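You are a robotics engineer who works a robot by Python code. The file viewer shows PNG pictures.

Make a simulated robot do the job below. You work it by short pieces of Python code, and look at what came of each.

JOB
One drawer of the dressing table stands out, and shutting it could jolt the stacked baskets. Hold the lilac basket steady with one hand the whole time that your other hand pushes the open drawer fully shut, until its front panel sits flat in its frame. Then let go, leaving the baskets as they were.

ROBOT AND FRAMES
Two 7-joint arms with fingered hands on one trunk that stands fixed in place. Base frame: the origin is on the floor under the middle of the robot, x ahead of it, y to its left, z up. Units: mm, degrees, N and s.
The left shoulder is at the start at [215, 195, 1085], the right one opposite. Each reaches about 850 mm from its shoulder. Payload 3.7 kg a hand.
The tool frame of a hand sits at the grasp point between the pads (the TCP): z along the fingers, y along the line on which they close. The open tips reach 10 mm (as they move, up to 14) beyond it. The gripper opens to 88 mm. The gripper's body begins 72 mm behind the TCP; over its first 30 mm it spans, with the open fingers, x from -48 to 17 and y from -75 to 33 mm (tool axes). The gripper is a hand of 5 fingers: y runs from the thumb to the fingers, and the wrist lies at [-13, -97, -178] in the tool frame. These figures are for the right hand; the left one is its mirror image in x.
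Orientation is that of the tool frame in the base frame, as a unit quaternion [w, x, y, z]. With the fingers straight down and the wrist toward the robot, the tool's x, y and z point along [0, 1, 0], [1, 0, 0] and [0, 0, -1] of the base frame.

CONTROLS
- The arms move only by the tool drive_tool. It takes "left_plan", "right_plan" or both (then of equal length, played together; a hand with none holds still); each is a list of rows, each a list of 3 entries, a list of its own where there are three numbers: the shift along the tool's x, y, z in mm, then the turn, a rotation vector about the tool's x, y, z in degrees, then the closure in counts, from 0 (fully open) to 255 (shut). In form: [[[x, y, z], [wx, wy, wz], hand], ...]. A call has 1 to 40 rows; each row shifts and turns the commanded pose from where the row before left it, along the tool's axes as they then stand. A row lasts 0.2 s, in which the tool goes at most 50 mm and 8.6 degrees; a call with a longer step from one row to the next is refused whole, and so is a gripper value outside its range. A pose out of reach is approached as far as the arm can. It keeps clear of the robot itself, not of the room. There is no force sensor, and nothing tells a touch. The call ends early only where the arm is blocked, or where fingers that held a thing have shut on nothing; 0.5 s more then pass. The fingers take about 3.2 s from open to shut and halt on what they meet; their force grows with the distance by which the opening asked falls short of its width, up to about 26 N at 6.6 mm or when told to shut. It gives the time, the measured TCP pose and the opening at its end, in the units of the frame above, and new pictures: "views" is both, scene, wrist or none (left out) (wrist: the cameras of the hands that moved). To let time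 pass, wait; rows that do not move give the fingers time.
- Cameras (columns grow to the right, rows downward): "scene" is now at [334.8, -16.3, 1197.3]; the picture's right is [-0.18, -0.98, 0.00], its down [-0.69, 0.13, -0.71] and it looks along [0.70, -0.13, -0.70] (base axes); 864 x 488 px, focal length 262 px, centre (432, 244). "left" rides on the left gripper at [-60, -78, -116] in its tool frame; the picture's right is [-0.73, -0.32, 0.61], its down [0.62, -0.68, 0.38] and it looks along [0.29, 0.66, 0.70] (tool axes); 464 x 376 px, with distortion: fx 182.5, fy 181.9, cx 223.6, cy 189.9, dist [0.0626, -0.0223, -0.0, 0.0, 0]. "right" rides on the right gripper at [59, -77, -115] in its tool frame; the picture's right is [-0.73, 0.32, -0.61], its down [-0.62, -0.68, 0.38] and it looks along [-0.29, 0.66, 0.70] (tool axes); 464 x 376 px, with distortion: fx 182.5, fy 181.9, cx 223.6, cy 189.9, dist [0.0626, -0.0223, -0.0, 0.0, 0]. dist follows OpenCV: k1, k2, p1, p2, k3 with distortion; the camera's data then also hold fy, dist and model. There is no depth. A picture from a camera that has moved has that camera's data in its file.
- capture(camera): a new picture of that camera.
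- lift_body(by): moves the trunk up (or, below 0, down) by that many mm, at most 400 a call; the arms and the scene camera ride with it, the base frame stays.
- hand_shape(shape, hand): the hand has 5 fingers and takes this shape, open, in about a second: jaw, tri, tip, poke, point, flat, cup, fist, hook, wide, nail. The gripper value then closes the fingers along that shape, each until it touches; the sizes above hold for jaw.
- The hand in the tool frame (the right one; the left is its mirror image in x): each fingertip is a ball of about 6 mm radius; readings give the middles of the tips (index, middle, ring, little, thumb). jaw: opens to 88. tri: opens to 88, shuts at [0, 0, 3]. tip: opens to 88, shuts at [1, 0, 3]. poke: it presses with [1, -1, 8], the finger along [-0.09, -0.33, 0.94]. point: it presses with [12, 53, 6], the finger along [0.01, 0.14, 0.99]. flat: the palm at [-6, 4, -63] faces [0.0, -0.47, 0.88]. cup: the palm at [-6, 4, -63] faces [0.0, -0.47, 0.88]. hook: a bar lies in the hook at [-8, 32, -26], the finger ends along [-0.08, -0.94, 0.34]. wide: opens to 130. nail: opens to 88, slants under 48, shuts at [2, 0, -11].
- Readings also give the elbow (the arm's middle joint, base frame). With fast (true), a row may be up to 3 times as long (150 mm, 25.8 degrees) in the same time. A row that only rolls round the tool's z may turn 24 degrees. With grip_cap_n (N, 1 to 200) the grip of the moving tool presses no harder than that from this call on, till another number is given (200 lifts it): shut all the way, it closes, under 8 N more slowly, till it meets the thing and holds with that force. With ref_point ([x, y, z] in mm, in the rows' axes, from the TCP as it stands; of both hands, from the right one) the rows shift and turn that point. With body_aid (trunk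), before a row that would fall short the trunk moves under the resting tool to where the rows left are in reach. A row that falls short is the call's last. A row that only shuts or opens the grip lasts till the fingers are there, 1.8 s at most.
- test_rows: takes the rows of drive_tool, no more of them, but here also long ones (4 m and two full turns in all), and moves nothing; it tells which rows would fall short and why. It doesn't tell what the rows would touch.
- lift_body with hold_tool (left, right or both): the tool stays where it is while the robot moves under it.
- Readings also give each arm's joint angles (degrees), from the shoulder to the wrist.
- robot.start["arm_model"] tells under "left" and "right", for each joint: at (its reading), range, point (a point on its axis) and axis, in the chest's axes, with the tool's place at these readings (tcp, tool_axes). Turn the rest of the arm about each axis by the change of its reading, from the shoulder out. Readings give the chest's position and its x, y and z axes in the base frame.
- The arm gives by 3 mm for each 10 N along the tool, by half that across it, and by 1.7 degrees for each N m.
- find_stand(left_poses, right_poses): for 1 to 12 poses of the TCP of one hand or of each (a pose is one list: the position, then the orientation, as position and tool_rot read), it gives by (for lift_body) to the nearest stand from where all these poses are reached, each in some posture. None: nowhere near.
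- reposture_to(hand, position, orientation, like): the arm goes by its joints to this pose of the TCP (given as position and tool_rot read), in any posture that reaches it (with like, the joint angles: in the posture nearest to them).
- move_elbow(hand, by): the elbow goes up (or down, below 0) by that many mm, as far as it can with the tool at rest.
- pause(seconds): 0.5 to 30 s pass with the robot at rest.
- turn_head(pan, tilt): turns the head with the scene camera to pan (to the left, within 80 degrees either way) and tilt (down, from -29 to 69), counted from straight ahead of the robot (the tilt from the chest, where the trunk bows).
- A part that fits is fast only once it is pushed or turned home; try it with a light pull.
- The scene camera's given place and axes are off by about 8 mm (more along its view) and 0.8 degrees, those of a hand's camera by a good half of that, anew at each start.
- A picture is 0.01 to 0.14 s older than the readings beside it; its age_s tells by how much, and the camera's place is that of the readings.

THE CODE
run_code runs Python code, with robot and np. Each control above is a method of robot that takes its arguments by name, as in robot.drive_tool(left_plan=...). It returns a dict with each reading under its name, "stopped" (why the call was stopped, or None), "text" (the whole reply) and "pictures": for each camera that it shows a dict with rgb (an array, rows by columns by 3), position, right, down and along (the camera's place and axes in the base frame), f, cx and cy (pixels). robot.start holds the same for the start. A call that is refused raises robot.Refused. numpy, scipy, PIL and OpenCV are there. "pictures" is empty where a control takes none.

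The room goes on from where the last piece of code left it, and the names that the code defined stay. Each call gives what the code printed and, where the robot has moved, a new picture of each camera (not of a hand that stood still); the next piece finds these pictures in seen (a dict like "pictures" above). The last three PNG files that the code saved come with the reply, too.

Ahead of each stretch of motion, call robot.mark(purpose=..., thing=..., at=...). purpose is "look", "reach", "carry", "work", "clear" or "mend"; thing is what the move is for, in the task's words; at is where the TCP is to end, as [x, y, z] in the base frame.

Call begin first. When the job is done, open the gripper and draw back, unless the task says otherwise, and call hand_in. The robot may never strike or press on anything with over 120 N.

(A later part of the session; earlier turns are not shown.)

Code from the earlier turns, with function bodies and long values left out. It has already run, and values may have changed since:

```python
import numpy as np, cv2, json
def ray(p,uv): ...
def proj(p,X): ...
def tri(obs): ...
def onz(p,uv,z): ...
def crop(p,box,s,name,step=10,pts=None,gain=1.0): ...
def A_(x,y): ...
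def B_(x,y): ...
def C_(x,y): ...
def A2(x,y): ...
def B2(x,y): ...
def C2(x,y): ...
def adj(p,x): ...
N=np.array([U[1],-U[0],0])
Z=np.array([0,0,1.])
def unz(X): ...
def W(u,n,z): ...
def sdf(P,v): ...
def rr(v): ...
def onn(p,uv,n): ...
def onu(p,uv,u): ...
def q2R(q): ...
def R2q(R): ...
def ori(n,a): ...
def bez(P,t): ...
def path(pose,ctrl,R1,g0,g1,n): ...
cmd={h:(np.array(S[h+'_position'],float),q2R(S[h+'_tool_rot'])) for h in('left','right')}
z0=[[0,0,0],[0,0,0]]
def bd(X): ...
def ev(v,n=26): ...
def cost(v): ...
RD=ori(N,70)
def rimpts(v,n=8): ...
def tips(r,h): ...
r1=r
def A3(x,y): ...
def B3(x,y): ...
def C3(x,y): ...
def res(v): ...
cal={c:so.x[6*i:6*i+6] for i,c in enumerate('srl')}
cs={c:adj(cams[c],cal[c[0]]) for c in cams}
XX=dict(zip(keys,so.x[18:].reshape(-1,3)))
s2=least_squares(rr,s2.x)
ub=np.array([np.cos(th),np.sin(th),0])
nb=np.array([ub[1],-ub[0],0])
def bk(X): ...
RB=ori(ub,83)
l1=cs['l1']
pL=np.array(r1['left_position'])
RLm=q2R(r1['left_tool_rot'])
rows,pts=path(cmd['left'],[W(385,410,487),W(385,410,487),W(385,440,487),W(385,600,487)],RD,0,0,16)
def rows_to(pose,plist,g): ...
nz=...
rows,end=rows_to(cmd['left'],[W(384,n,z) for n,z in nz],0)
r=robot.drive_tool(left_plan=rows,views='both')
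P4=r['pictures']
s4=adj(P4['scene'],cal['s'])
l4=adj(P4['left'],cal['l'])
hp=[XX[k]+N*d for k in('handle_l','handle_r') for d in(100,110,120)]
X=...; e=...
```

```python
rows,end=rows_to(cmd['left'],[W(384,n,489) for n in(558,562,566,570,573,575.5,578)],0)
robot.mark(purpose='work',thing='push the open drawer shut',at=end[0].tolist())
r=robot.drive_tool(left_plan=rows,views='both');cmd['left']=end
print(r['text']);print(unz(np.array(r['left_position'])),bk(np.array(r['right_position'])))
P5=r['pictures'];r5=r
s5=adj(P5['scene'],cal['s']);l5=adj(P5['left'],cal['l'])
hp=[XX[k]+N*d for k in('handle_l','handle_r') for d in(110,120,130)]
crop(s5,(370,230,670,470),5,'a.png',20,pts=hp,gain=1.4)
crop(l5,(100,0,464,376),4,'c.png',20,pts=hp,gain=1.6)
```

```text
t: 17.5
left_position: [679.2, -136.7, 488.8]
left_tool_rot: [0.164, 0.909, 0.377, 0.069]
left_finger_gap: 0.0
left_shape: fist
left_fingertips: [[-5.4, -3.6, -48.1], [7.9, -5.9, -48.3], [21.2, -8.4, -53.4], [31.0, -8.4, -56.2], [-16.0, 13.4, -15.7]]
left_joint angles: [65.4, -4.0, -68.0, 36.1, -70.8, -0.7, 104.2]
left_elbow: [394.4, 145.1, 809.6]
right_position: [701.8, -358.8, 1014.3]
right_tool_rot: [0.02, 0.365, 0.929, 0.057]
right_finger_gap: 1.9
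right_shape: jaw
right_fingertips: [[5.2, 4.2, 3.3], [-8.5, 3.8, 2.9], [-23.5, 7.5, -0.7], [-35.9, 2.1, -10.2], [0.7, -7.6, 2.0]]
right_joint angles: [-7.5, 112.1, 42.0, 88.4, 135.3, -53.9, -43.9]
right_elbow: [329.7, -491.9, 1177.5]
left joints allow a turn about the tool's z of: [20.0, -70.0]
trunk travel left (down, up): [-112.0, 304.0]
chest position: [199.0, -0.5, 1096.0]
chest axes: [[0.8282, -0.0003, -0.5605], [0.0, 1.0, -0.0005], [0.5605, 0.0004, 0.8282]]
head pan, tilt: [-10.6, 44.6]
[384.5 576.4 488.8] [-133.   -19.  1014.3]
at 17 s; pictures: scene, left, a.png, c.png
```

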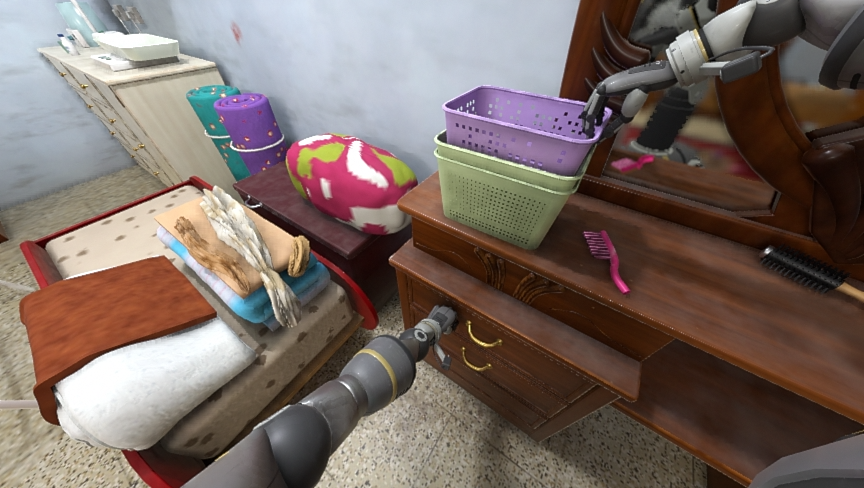

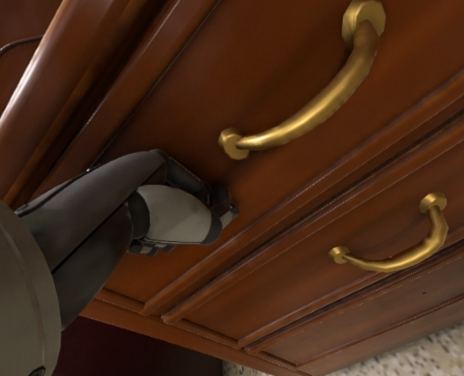

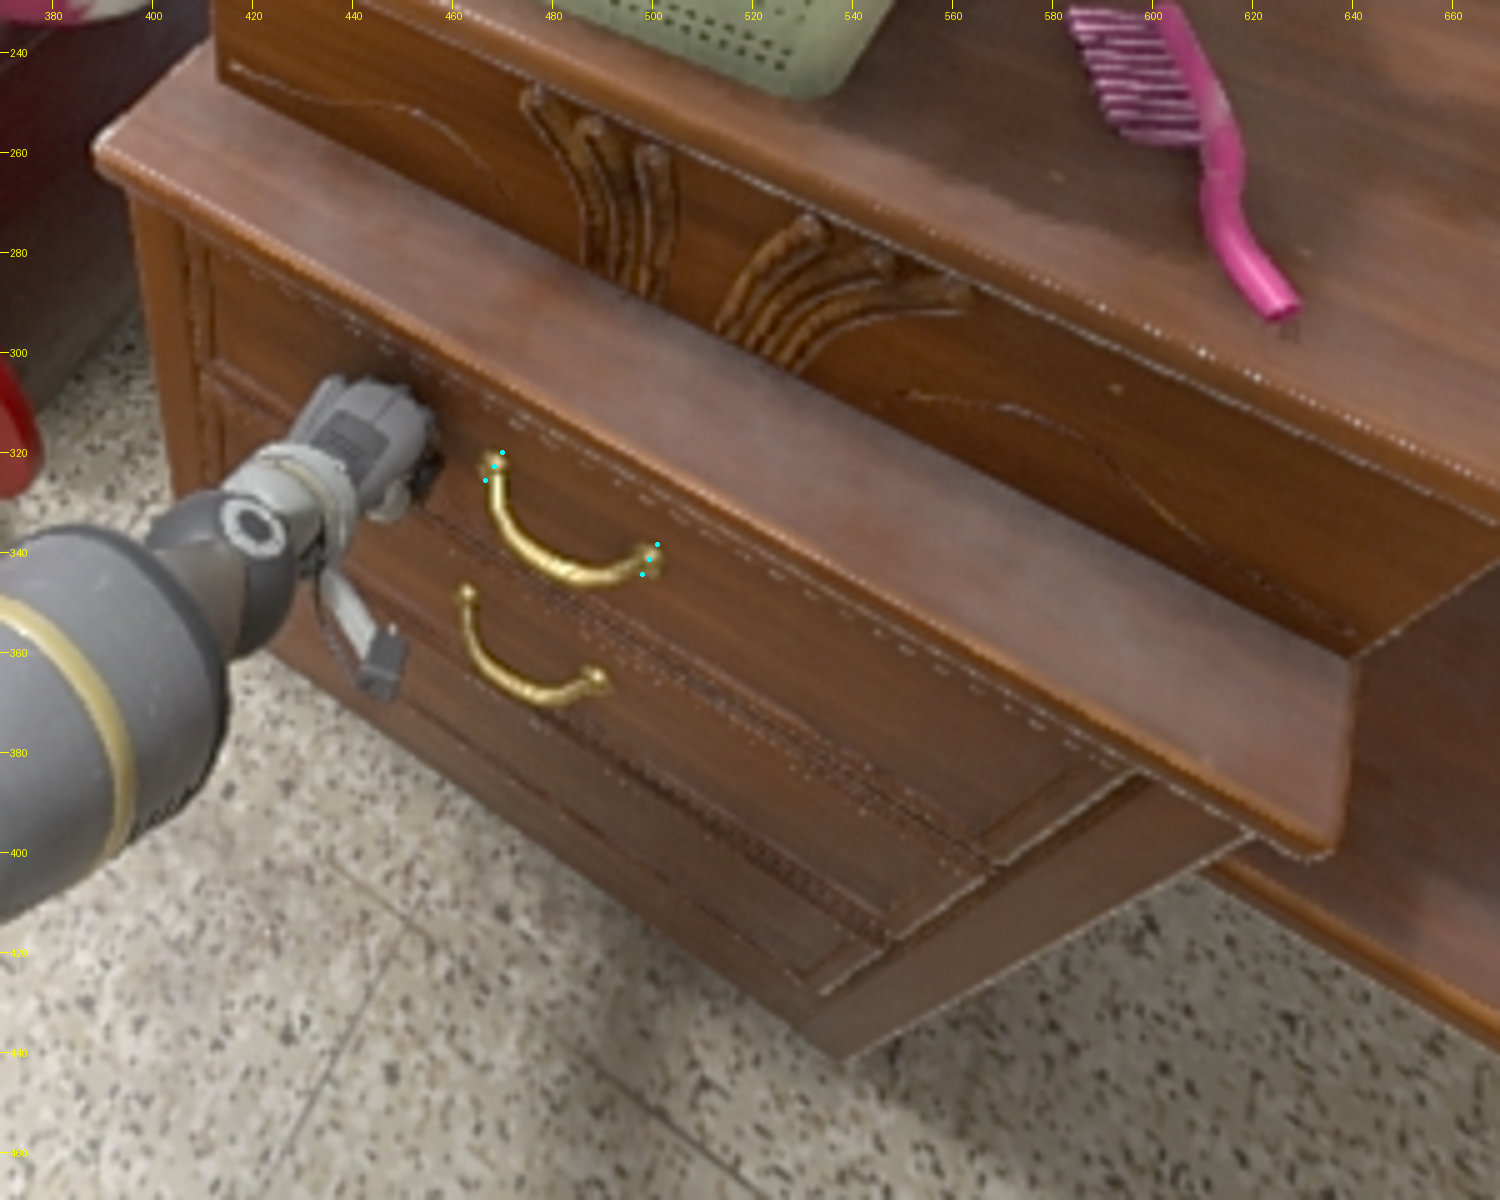

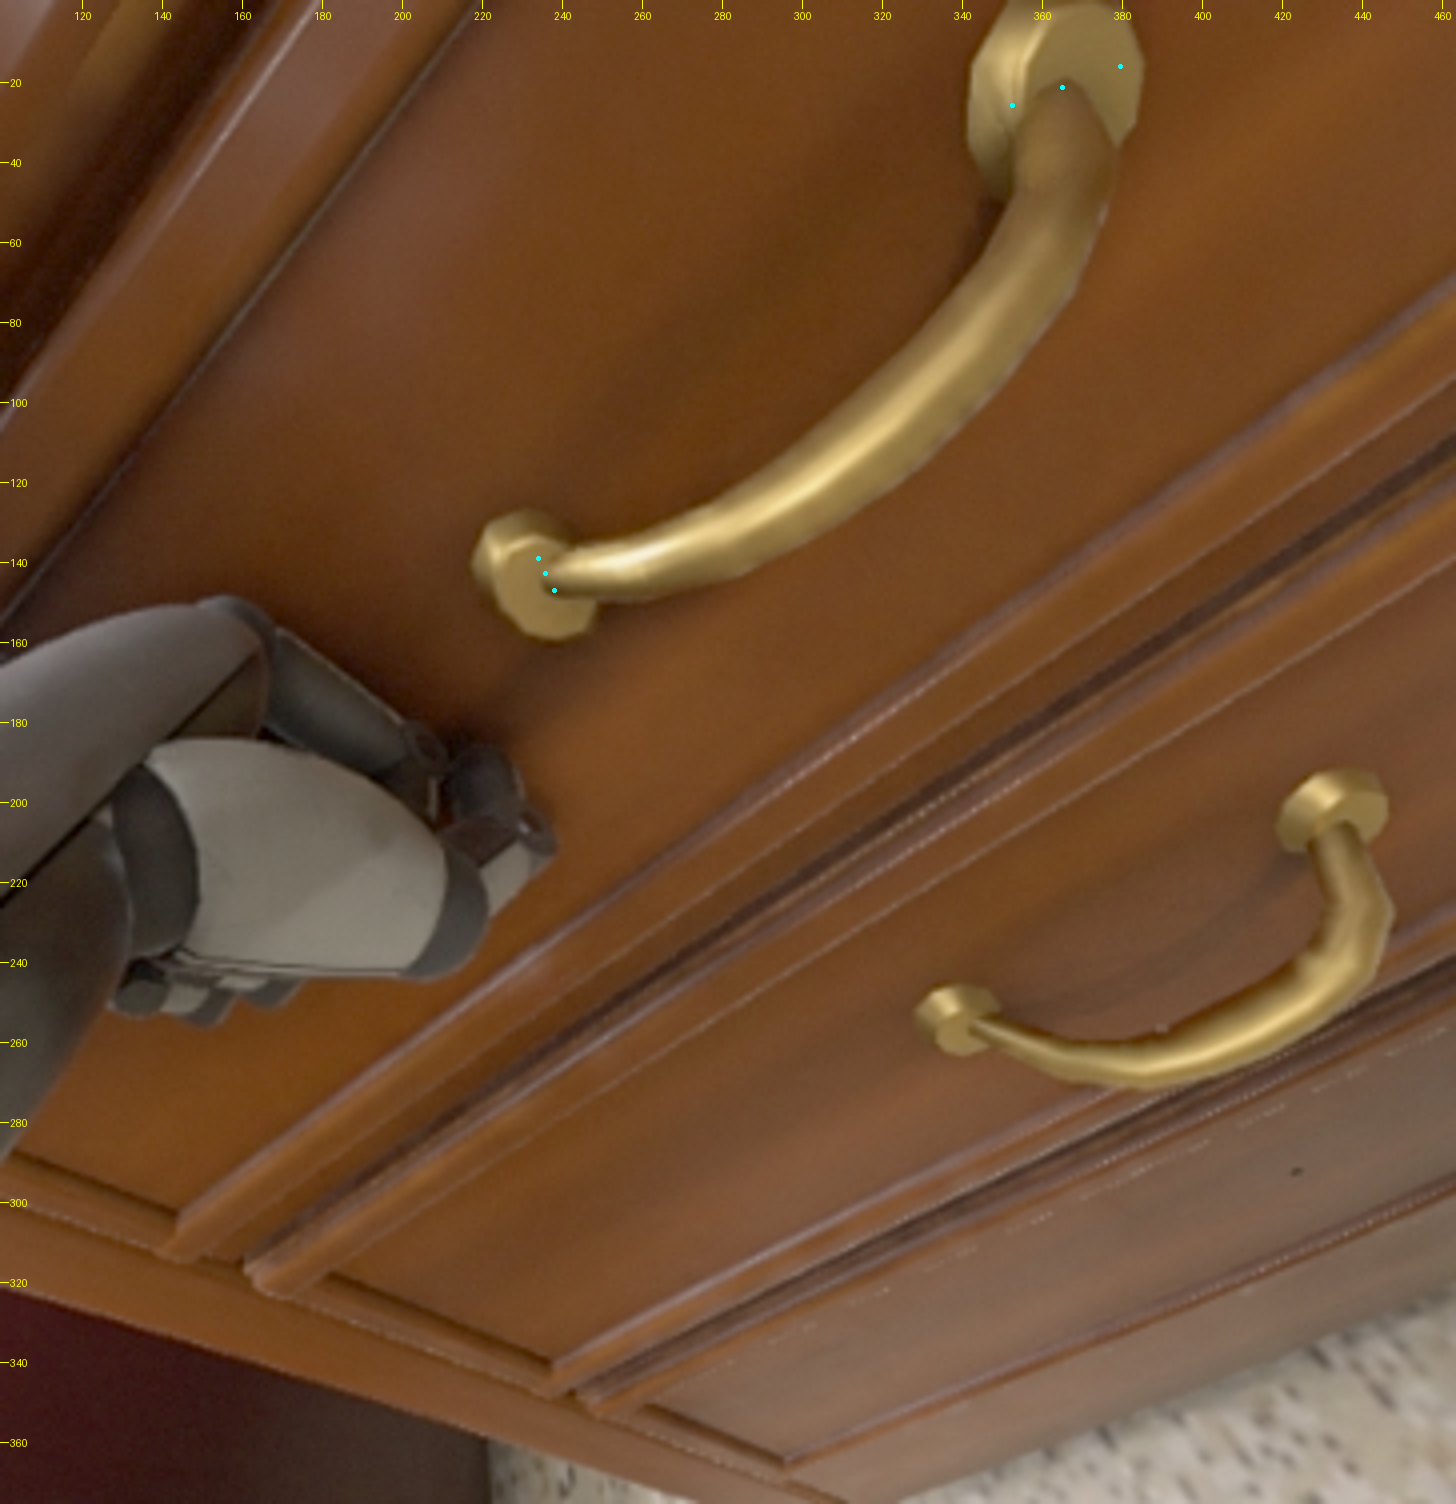

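```python
for nm,a,b in(('up r',A_(650,557),C3(1078,84)),('low r',A_(595,681),C3(1345,815))):
    X,e=tri([(s5,a),(l5,b)]);print(nm,unz(X),e,unz(onu(l5,b,240.9)))
print('right edges',[unz(onu(s5,A_(*q),31)) for q in((1130,775),(1005,863),(985,878),(900,938),(880,952),(825,992))])
print('left inner edges',[unz(onu(l5,C3(*q),522)) for q in((20,1155),(175,1218),(330,1278),(550,1365),(650,1408),(780,1460))])
crop(s5,(520,365,640,450),10,'a.png',10,gain=1.8)
# way back
endL=W(400,400,610)
rowsL,ptsL=path(cmd['left'],[W(386,460,500),endL],RD,0,0,14)
pR=cmd['right'][0]
a,pa=path(cmd['right'],[pR+ub*3],RB,255,225,2)
b=[z0+[160]]
endR=pR+Z*85-ub*75-nb*75
c,pc=path(pa[-1],[pR-RB[:,2]*70,pR-RB[:,2]*90,endR],RB,160,0,11)
rowsR=a+b+c
print([bk(p).tolist() for p,R in pc])
print(robot.test_rows(left_plan=rowsL,right_plan=rowsR)['text'])
```

```text
up r [240.4 590.5 527.4] [array([0.2, 0.5]), array([-3.1,  1.1])] [240.9 587.5 527.7]
low r [241.7 588.3 357. ] [array([-0. ,  0.3]), array([-1.2, -0.4])] [240.9 588.4 355.4]
right edges [array([ 31. , 582.4, 595.2]), array([ 31. , 583.6, 455.7]), array([ 31. , 583.2, 429.1]), array([ 31. , 584.2, 294. ]), array([ 31. , 584.5, 256.3]), array([ 31. , 584.3, 139.2])]
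left inner edges [array([522. , 581.4, 513.1]), array([522. , 580.5, 469.2]), array([522. , 580.6, 415.5]), array([522. , 581.3, 314.3]), array([522. , 580.9, 255.1]), array([522. , 581.8, 159.5])]
[[-129.5, -17.4, 1018.6], [-131.4, -17.4, 1030.1], [-134.3, -17.8, 1046.1], [-138.3, -19.3, 1063.3], [-144.2, -23.3, 1078.4], [-152.8, -31.4, 1089.7], [-164.7, -44.0, 1096.4], [-178.8, -59.9, 1099.4], [-192.7, -75.9, 1100.0], [-203.0, -87.9, 1099.7], [-206.8, -92.4, 1099.4]]
every row is in reach
left fingertips at the last pose, as now bent (base frame): [[548.0, 9.0, 653.0], [556.0, 20.0, 653.0], [562.0, 32.0, 656.0], [569.0, 39.0, 659.0], [560.0, -18.0, 629.0]]
right fingertips at the last pose, as now bent (base frame): [[598.0, -357.0, 1097.0], [608.0, -366.0, 1097.0], [620.0, -373.0, 1102.0], [625.0, -387.0, 1110.0], [592.0, -368.0, 1097.0]]
at 17 s; pictures: scene, a.png
```

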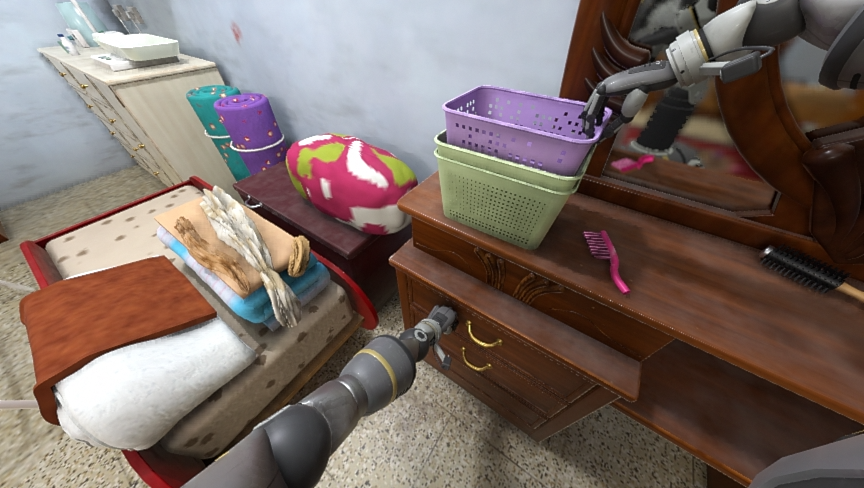

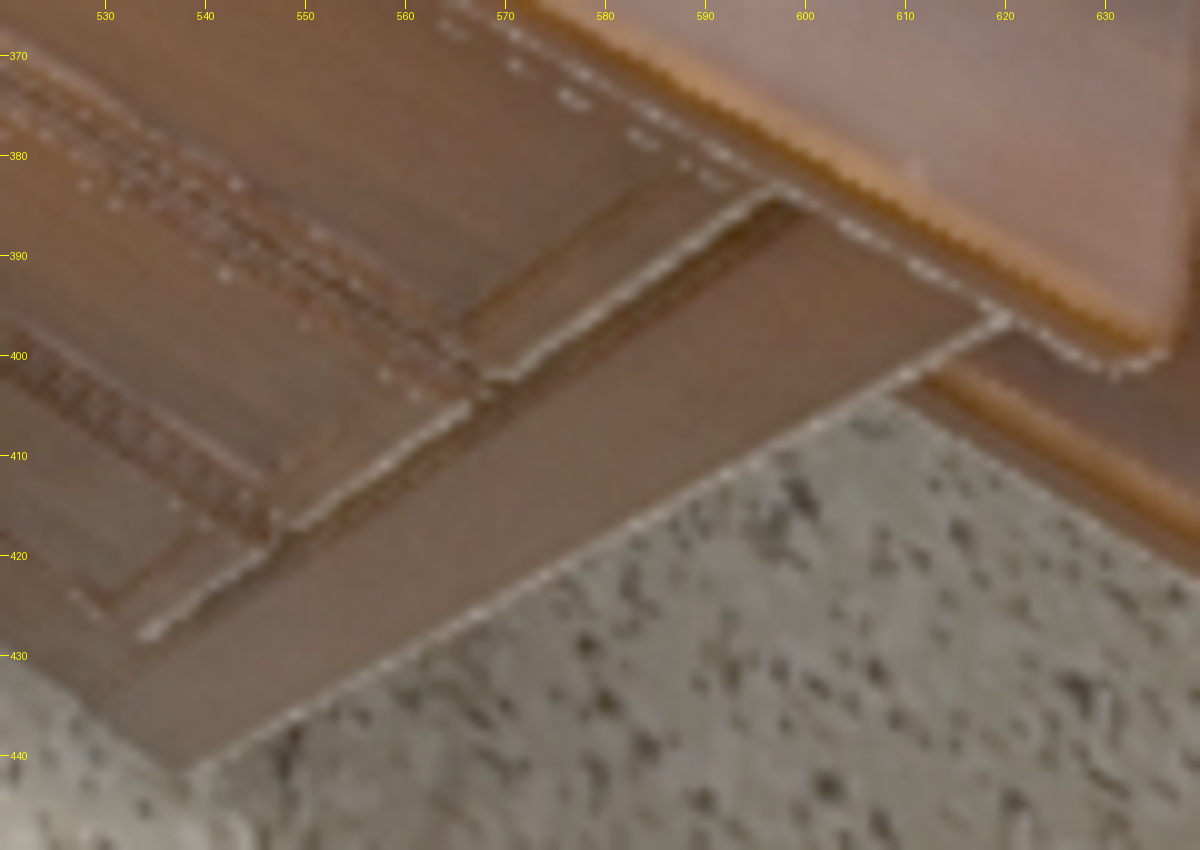

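```python
endL=W(400,410,560)
rowsL,ptsL=path(cmd['left'],[W(386,470,495),endL],RD,0,0,9)
robot.mark(purpose='clear',thing='drawer',at=endL.tolist())
r=robot.drive_tool(left_plan=rowsL,views='both');cmd['left']=ptsL[-1]
print(r['stopped'],unz(np.array(r['left_position'])),bk(np.array(r['right_position'])),r['right_finger_gap'])
P6=r['pictures'];s6=adj(P6['scene'],cal['s'])
crop(s6,(520,365,640,450),10,'a.png',10,gain=1.8)
crop(s6,(420,60,660,260),5,'b.png',10,pts=rimpts(s2.x)+[XX[k] for k in('h0','h2','h14','hb0','hb14')],gain=1.3)
```

```text
None [400.2 411.3 557.2] [-133.1  -18.5 1014. ] 1.9
at 20 s; pictures: scene, left, a.png, b.png
```

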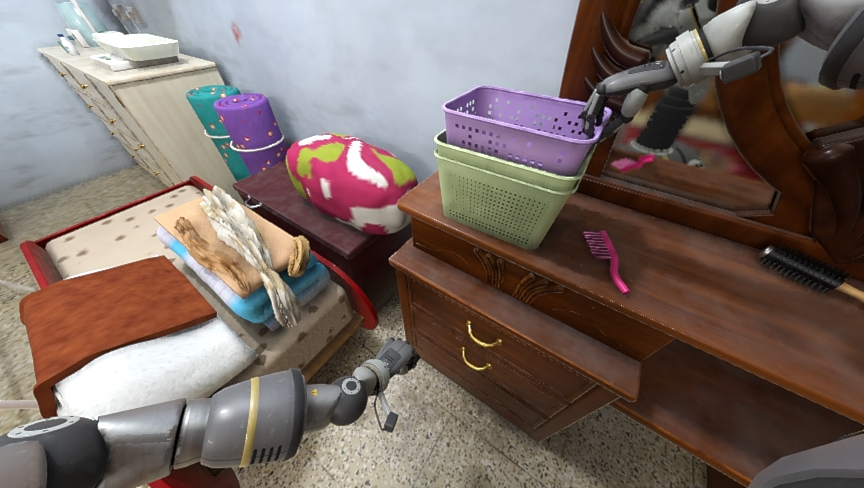

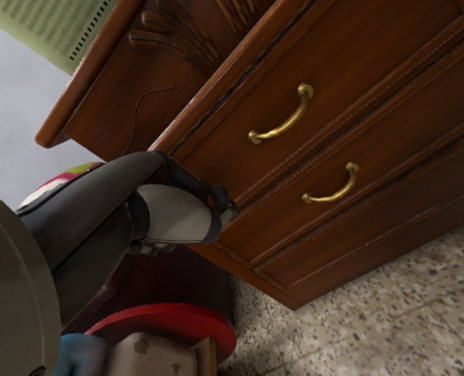

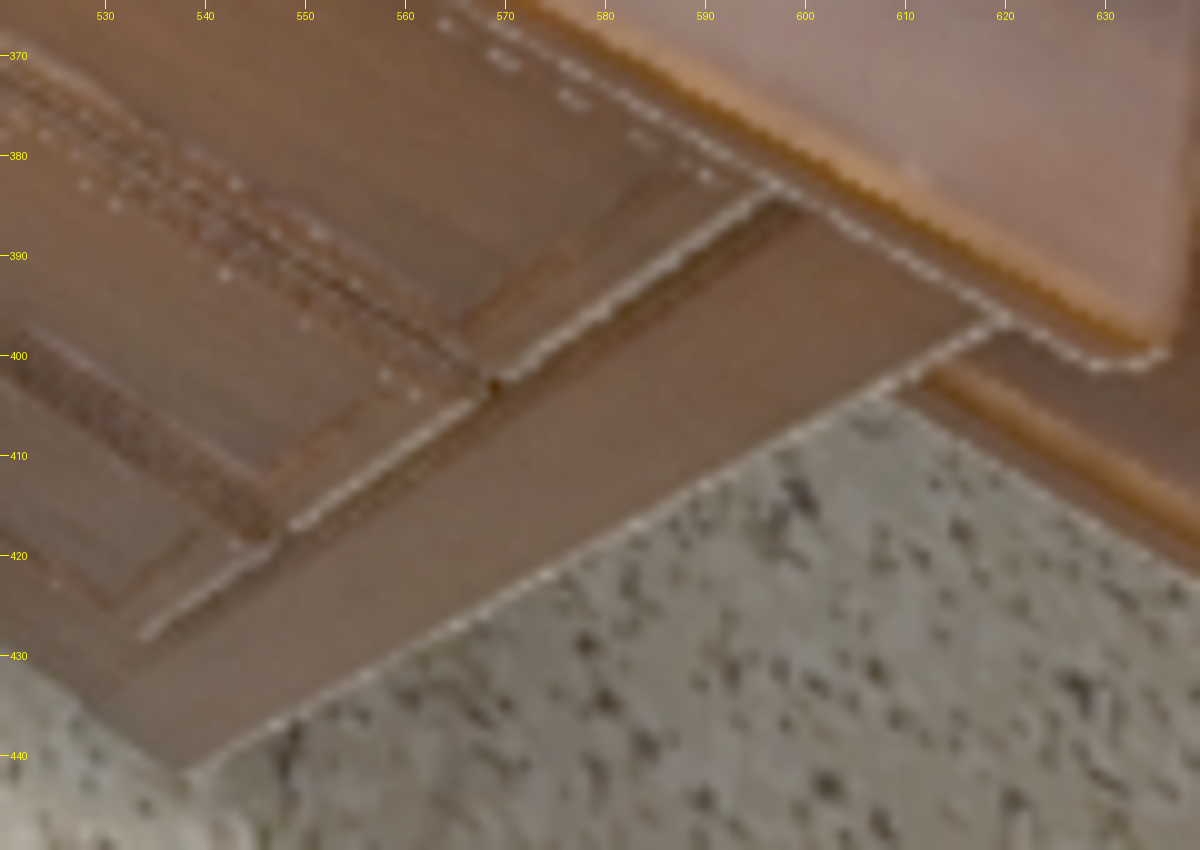

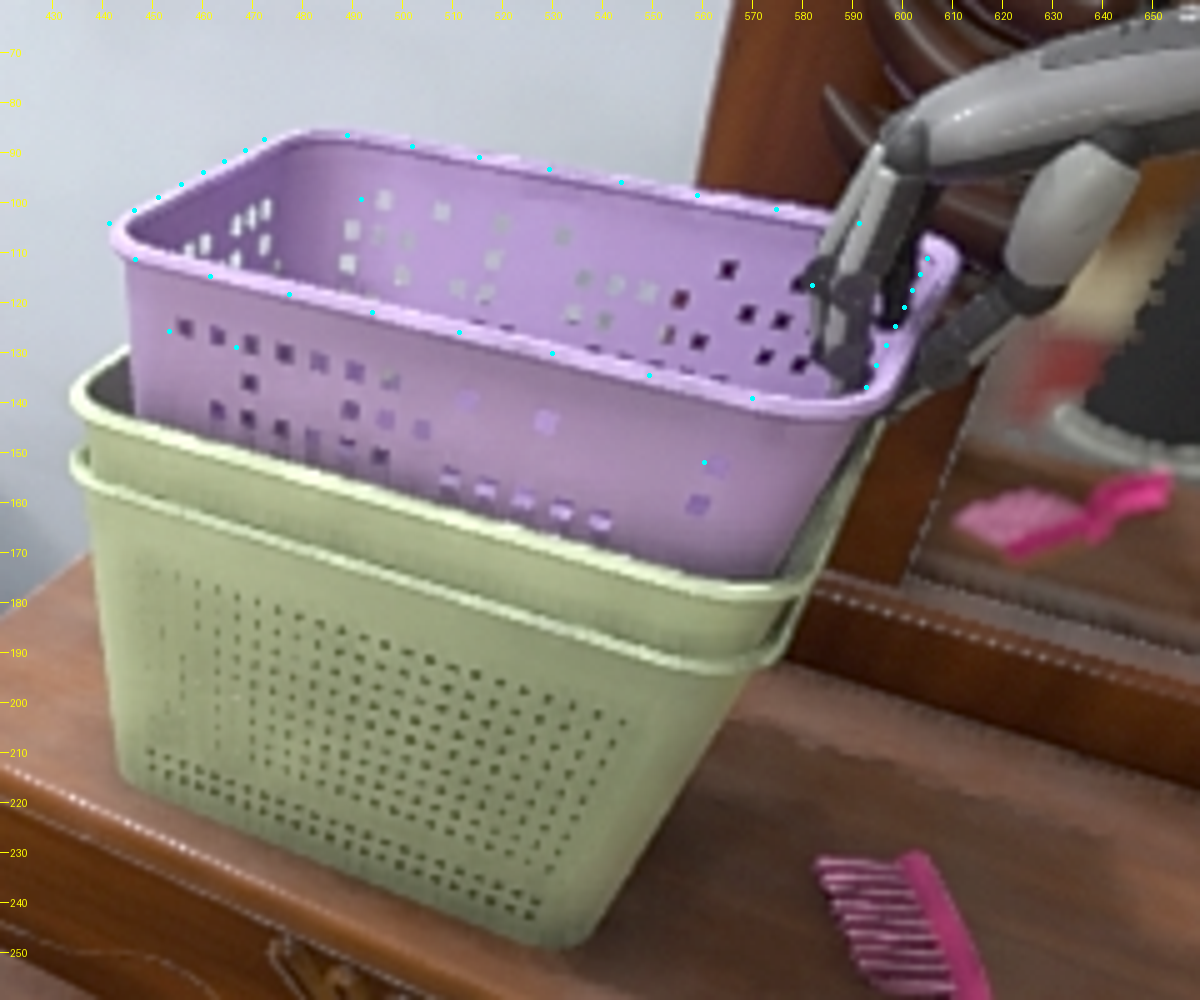

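```python
pR=cmd['right'][0]
a,pa=path(cmd['right'],[pR+ub*4.5],RB,255,255,2)
b=[z0+[160]]
p1=pa[-1][0]
endR=p1+Z*95-ub*85-nb*85
c,pc=path(pa[-1],[p1-RB[:,2]*75,p1-RB[:,2]*95,endR],RB,160,0,11)
robot.mark(purpose='clear',thing='lilac basket',at=endR.tolist())
r=robot.drive_tool(right_plan=a+b+c,views='both');cmd['right']=pc[-1]
print(r['text'])
P7=r['pictures'];s7=adj(P7['scene'],cal['s'])
crop(s7,(420,60,660,260),5,'b.png',10,pts=rimpts(s2.x)+[XX[k] for k in('h0','h2','h14','hb0','hb14')],gain=1.3)
crop(s7,(370,230,670,470),4,'a.png',20,gain=1.4)
```

```text
t: 24.1
left_position: [574.1, -8.8, 557.1]
left_tool_rot: [0.16, 0.91, 0.377, 0.067]
left_finger_gap: 0.0
left_shape: fist
left_fingertips: [[-5.4, -3.6, -48.1], [7.7, -6.0, -48.1], [21.2, -8.4, -53.4], [31.0, -8.4, -56.2], [-17.0, 15.0, -17.1]]
left_joint angles: [77.1, 33.4, -103.5, 94.2, -34.6, -29.7, 94.5]
left_elbow: [411.1, 354.5, 868.8]
right_position: [587.1, -359.7, 1108.8]
right_tool_rot: [0.022, 0.367, 0.928, 0.058]
right_finger_gap: 80.6
right_shape: jaw
right_fingertips: [[5.9, 47.6, 3.5], [-9.7, 46.9, 3.6], [-22.6, 46.0, 1.0], [-35.5, 45.0, -13.8], [-0.2, -48.2, 1.5]]
right_joint angles: [19.4, 96.2, 43.1, 104.3, 122.7, -75.4, -24.4]
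right_elbow: [249.9, -524.0, 1135.2]
right joints allow a turn about the tool's z of: [210.0, -130.0]
trunk travel left (down, up): [-112.0, 304.0]
chest position: [199.2, -0.9, 1096.1]
chest axes: [[0.8283, -0.0001, -0.5602], [0.0, 1.0, -0.0001], [0.5602, 0.0001, 0.8283]]
head pan, tilt: [-10.6, 44.6]
at 24 s; pictures: scene, right, b.png, a.png
```

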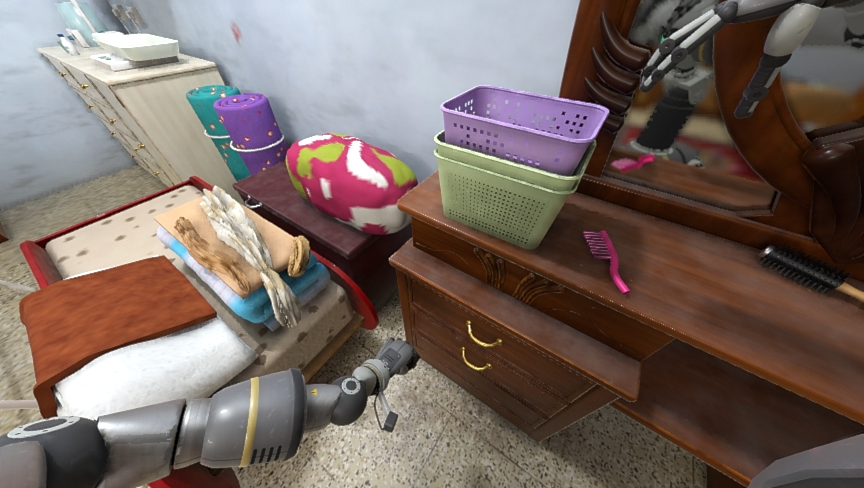

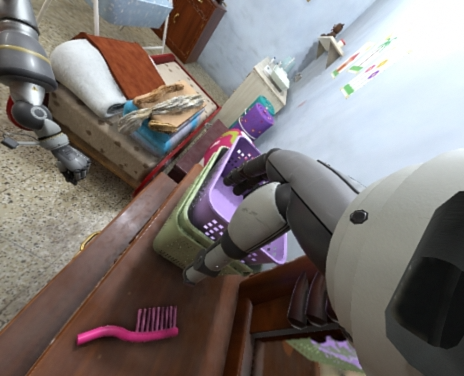

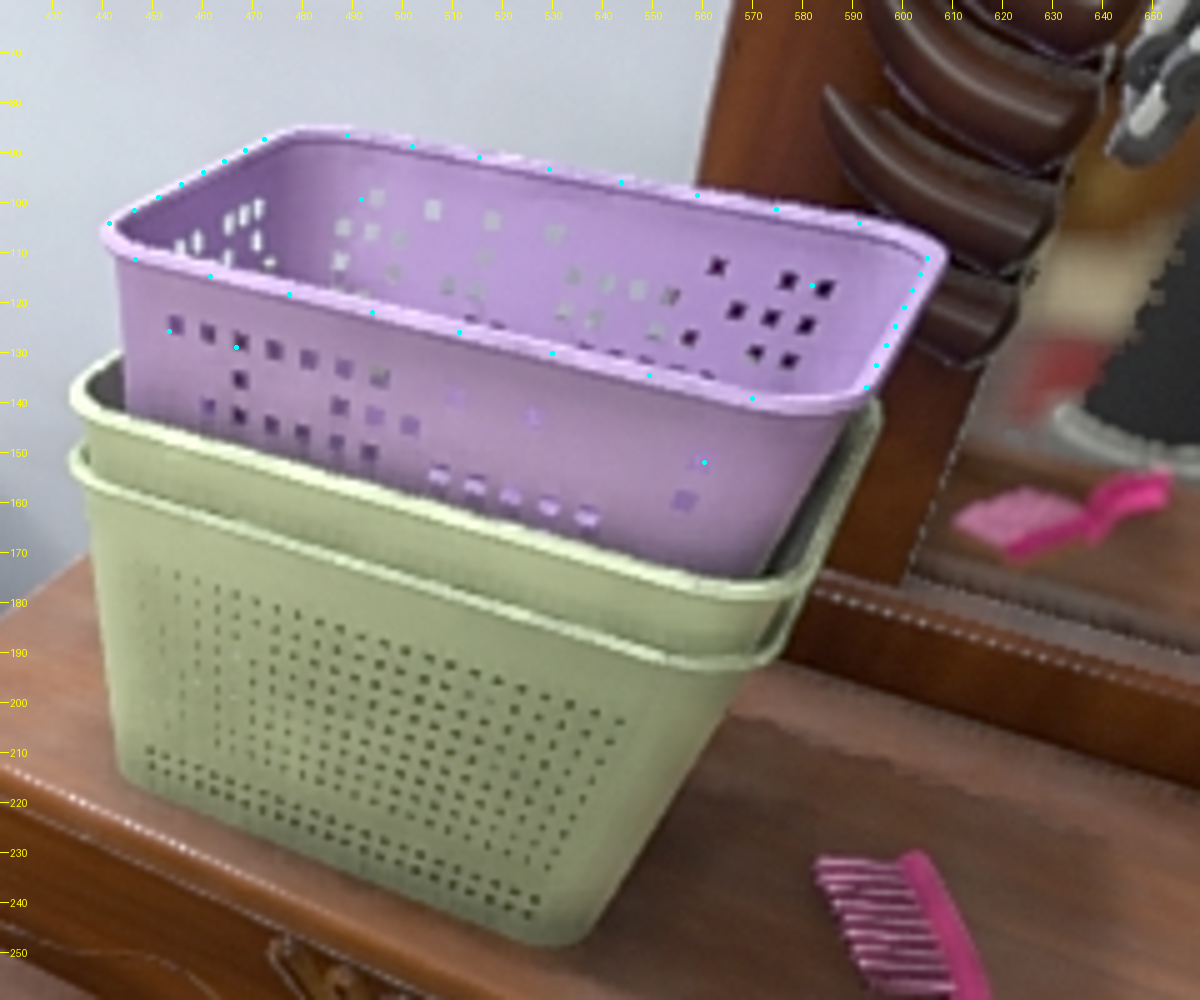

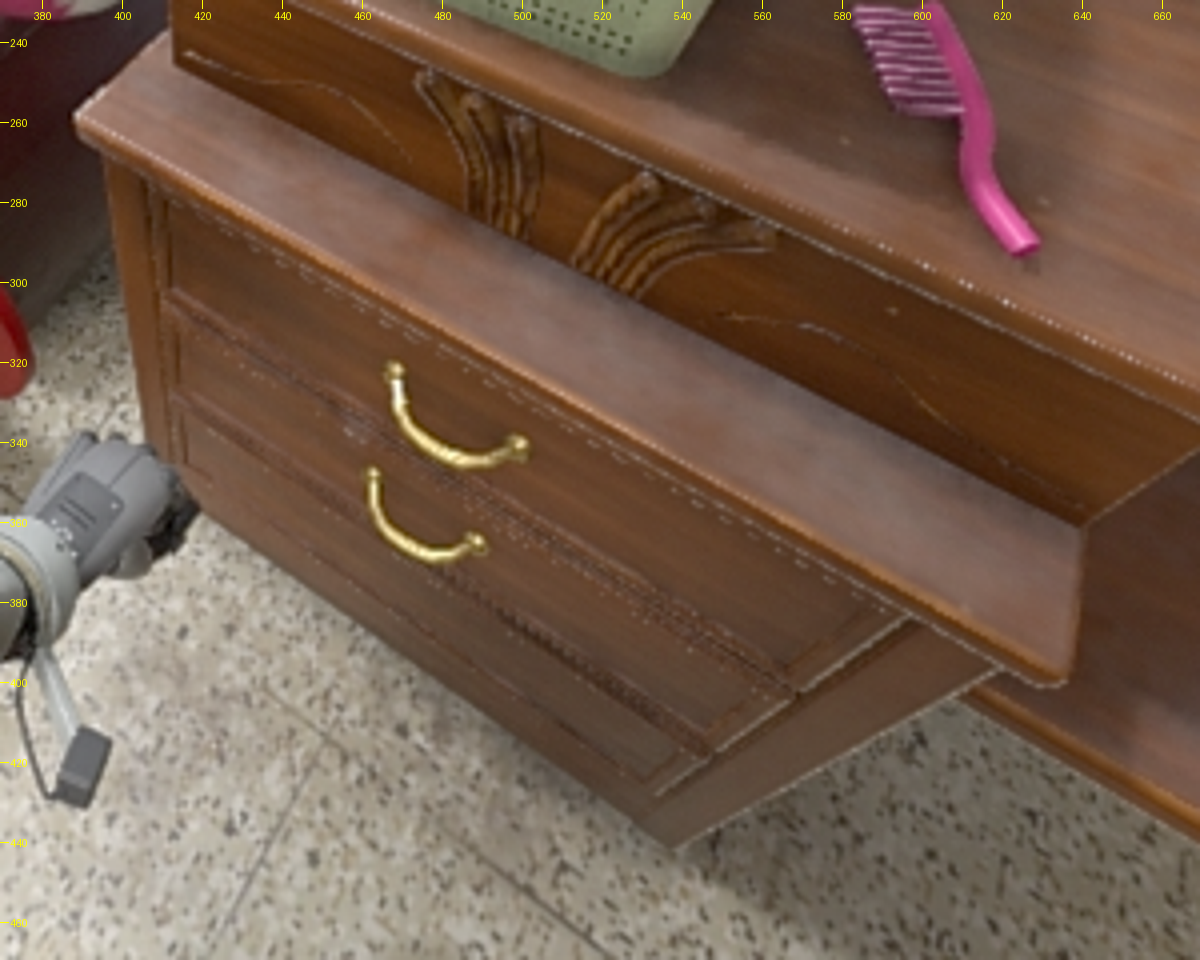

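```python
robot.mark(purpose='clear',thing='drawer',at=endL.tolist())
r=robot.hand_shape(shape='jaw',hand='left');print(r['stopped'],r['left_finger_gap'],r['right_finger_gap'])
```

```text
None 76.7 85.7
at 25 s; pictures: scene, left
```

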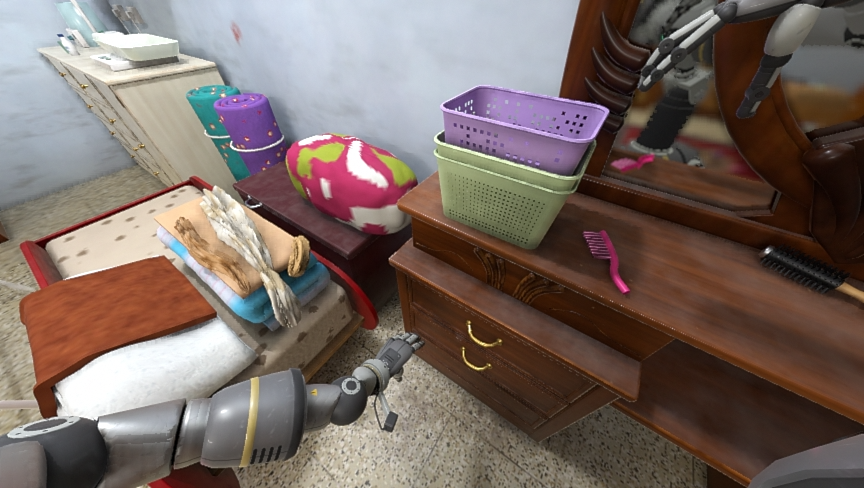

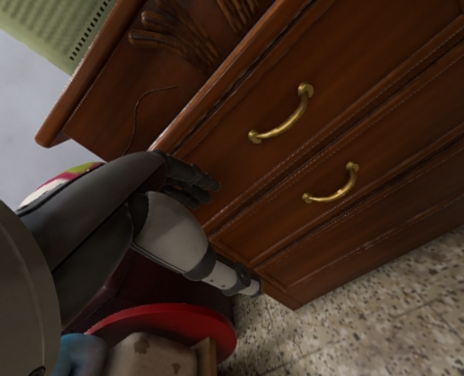

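Request:
hand_in()

```text
Handed in.
```

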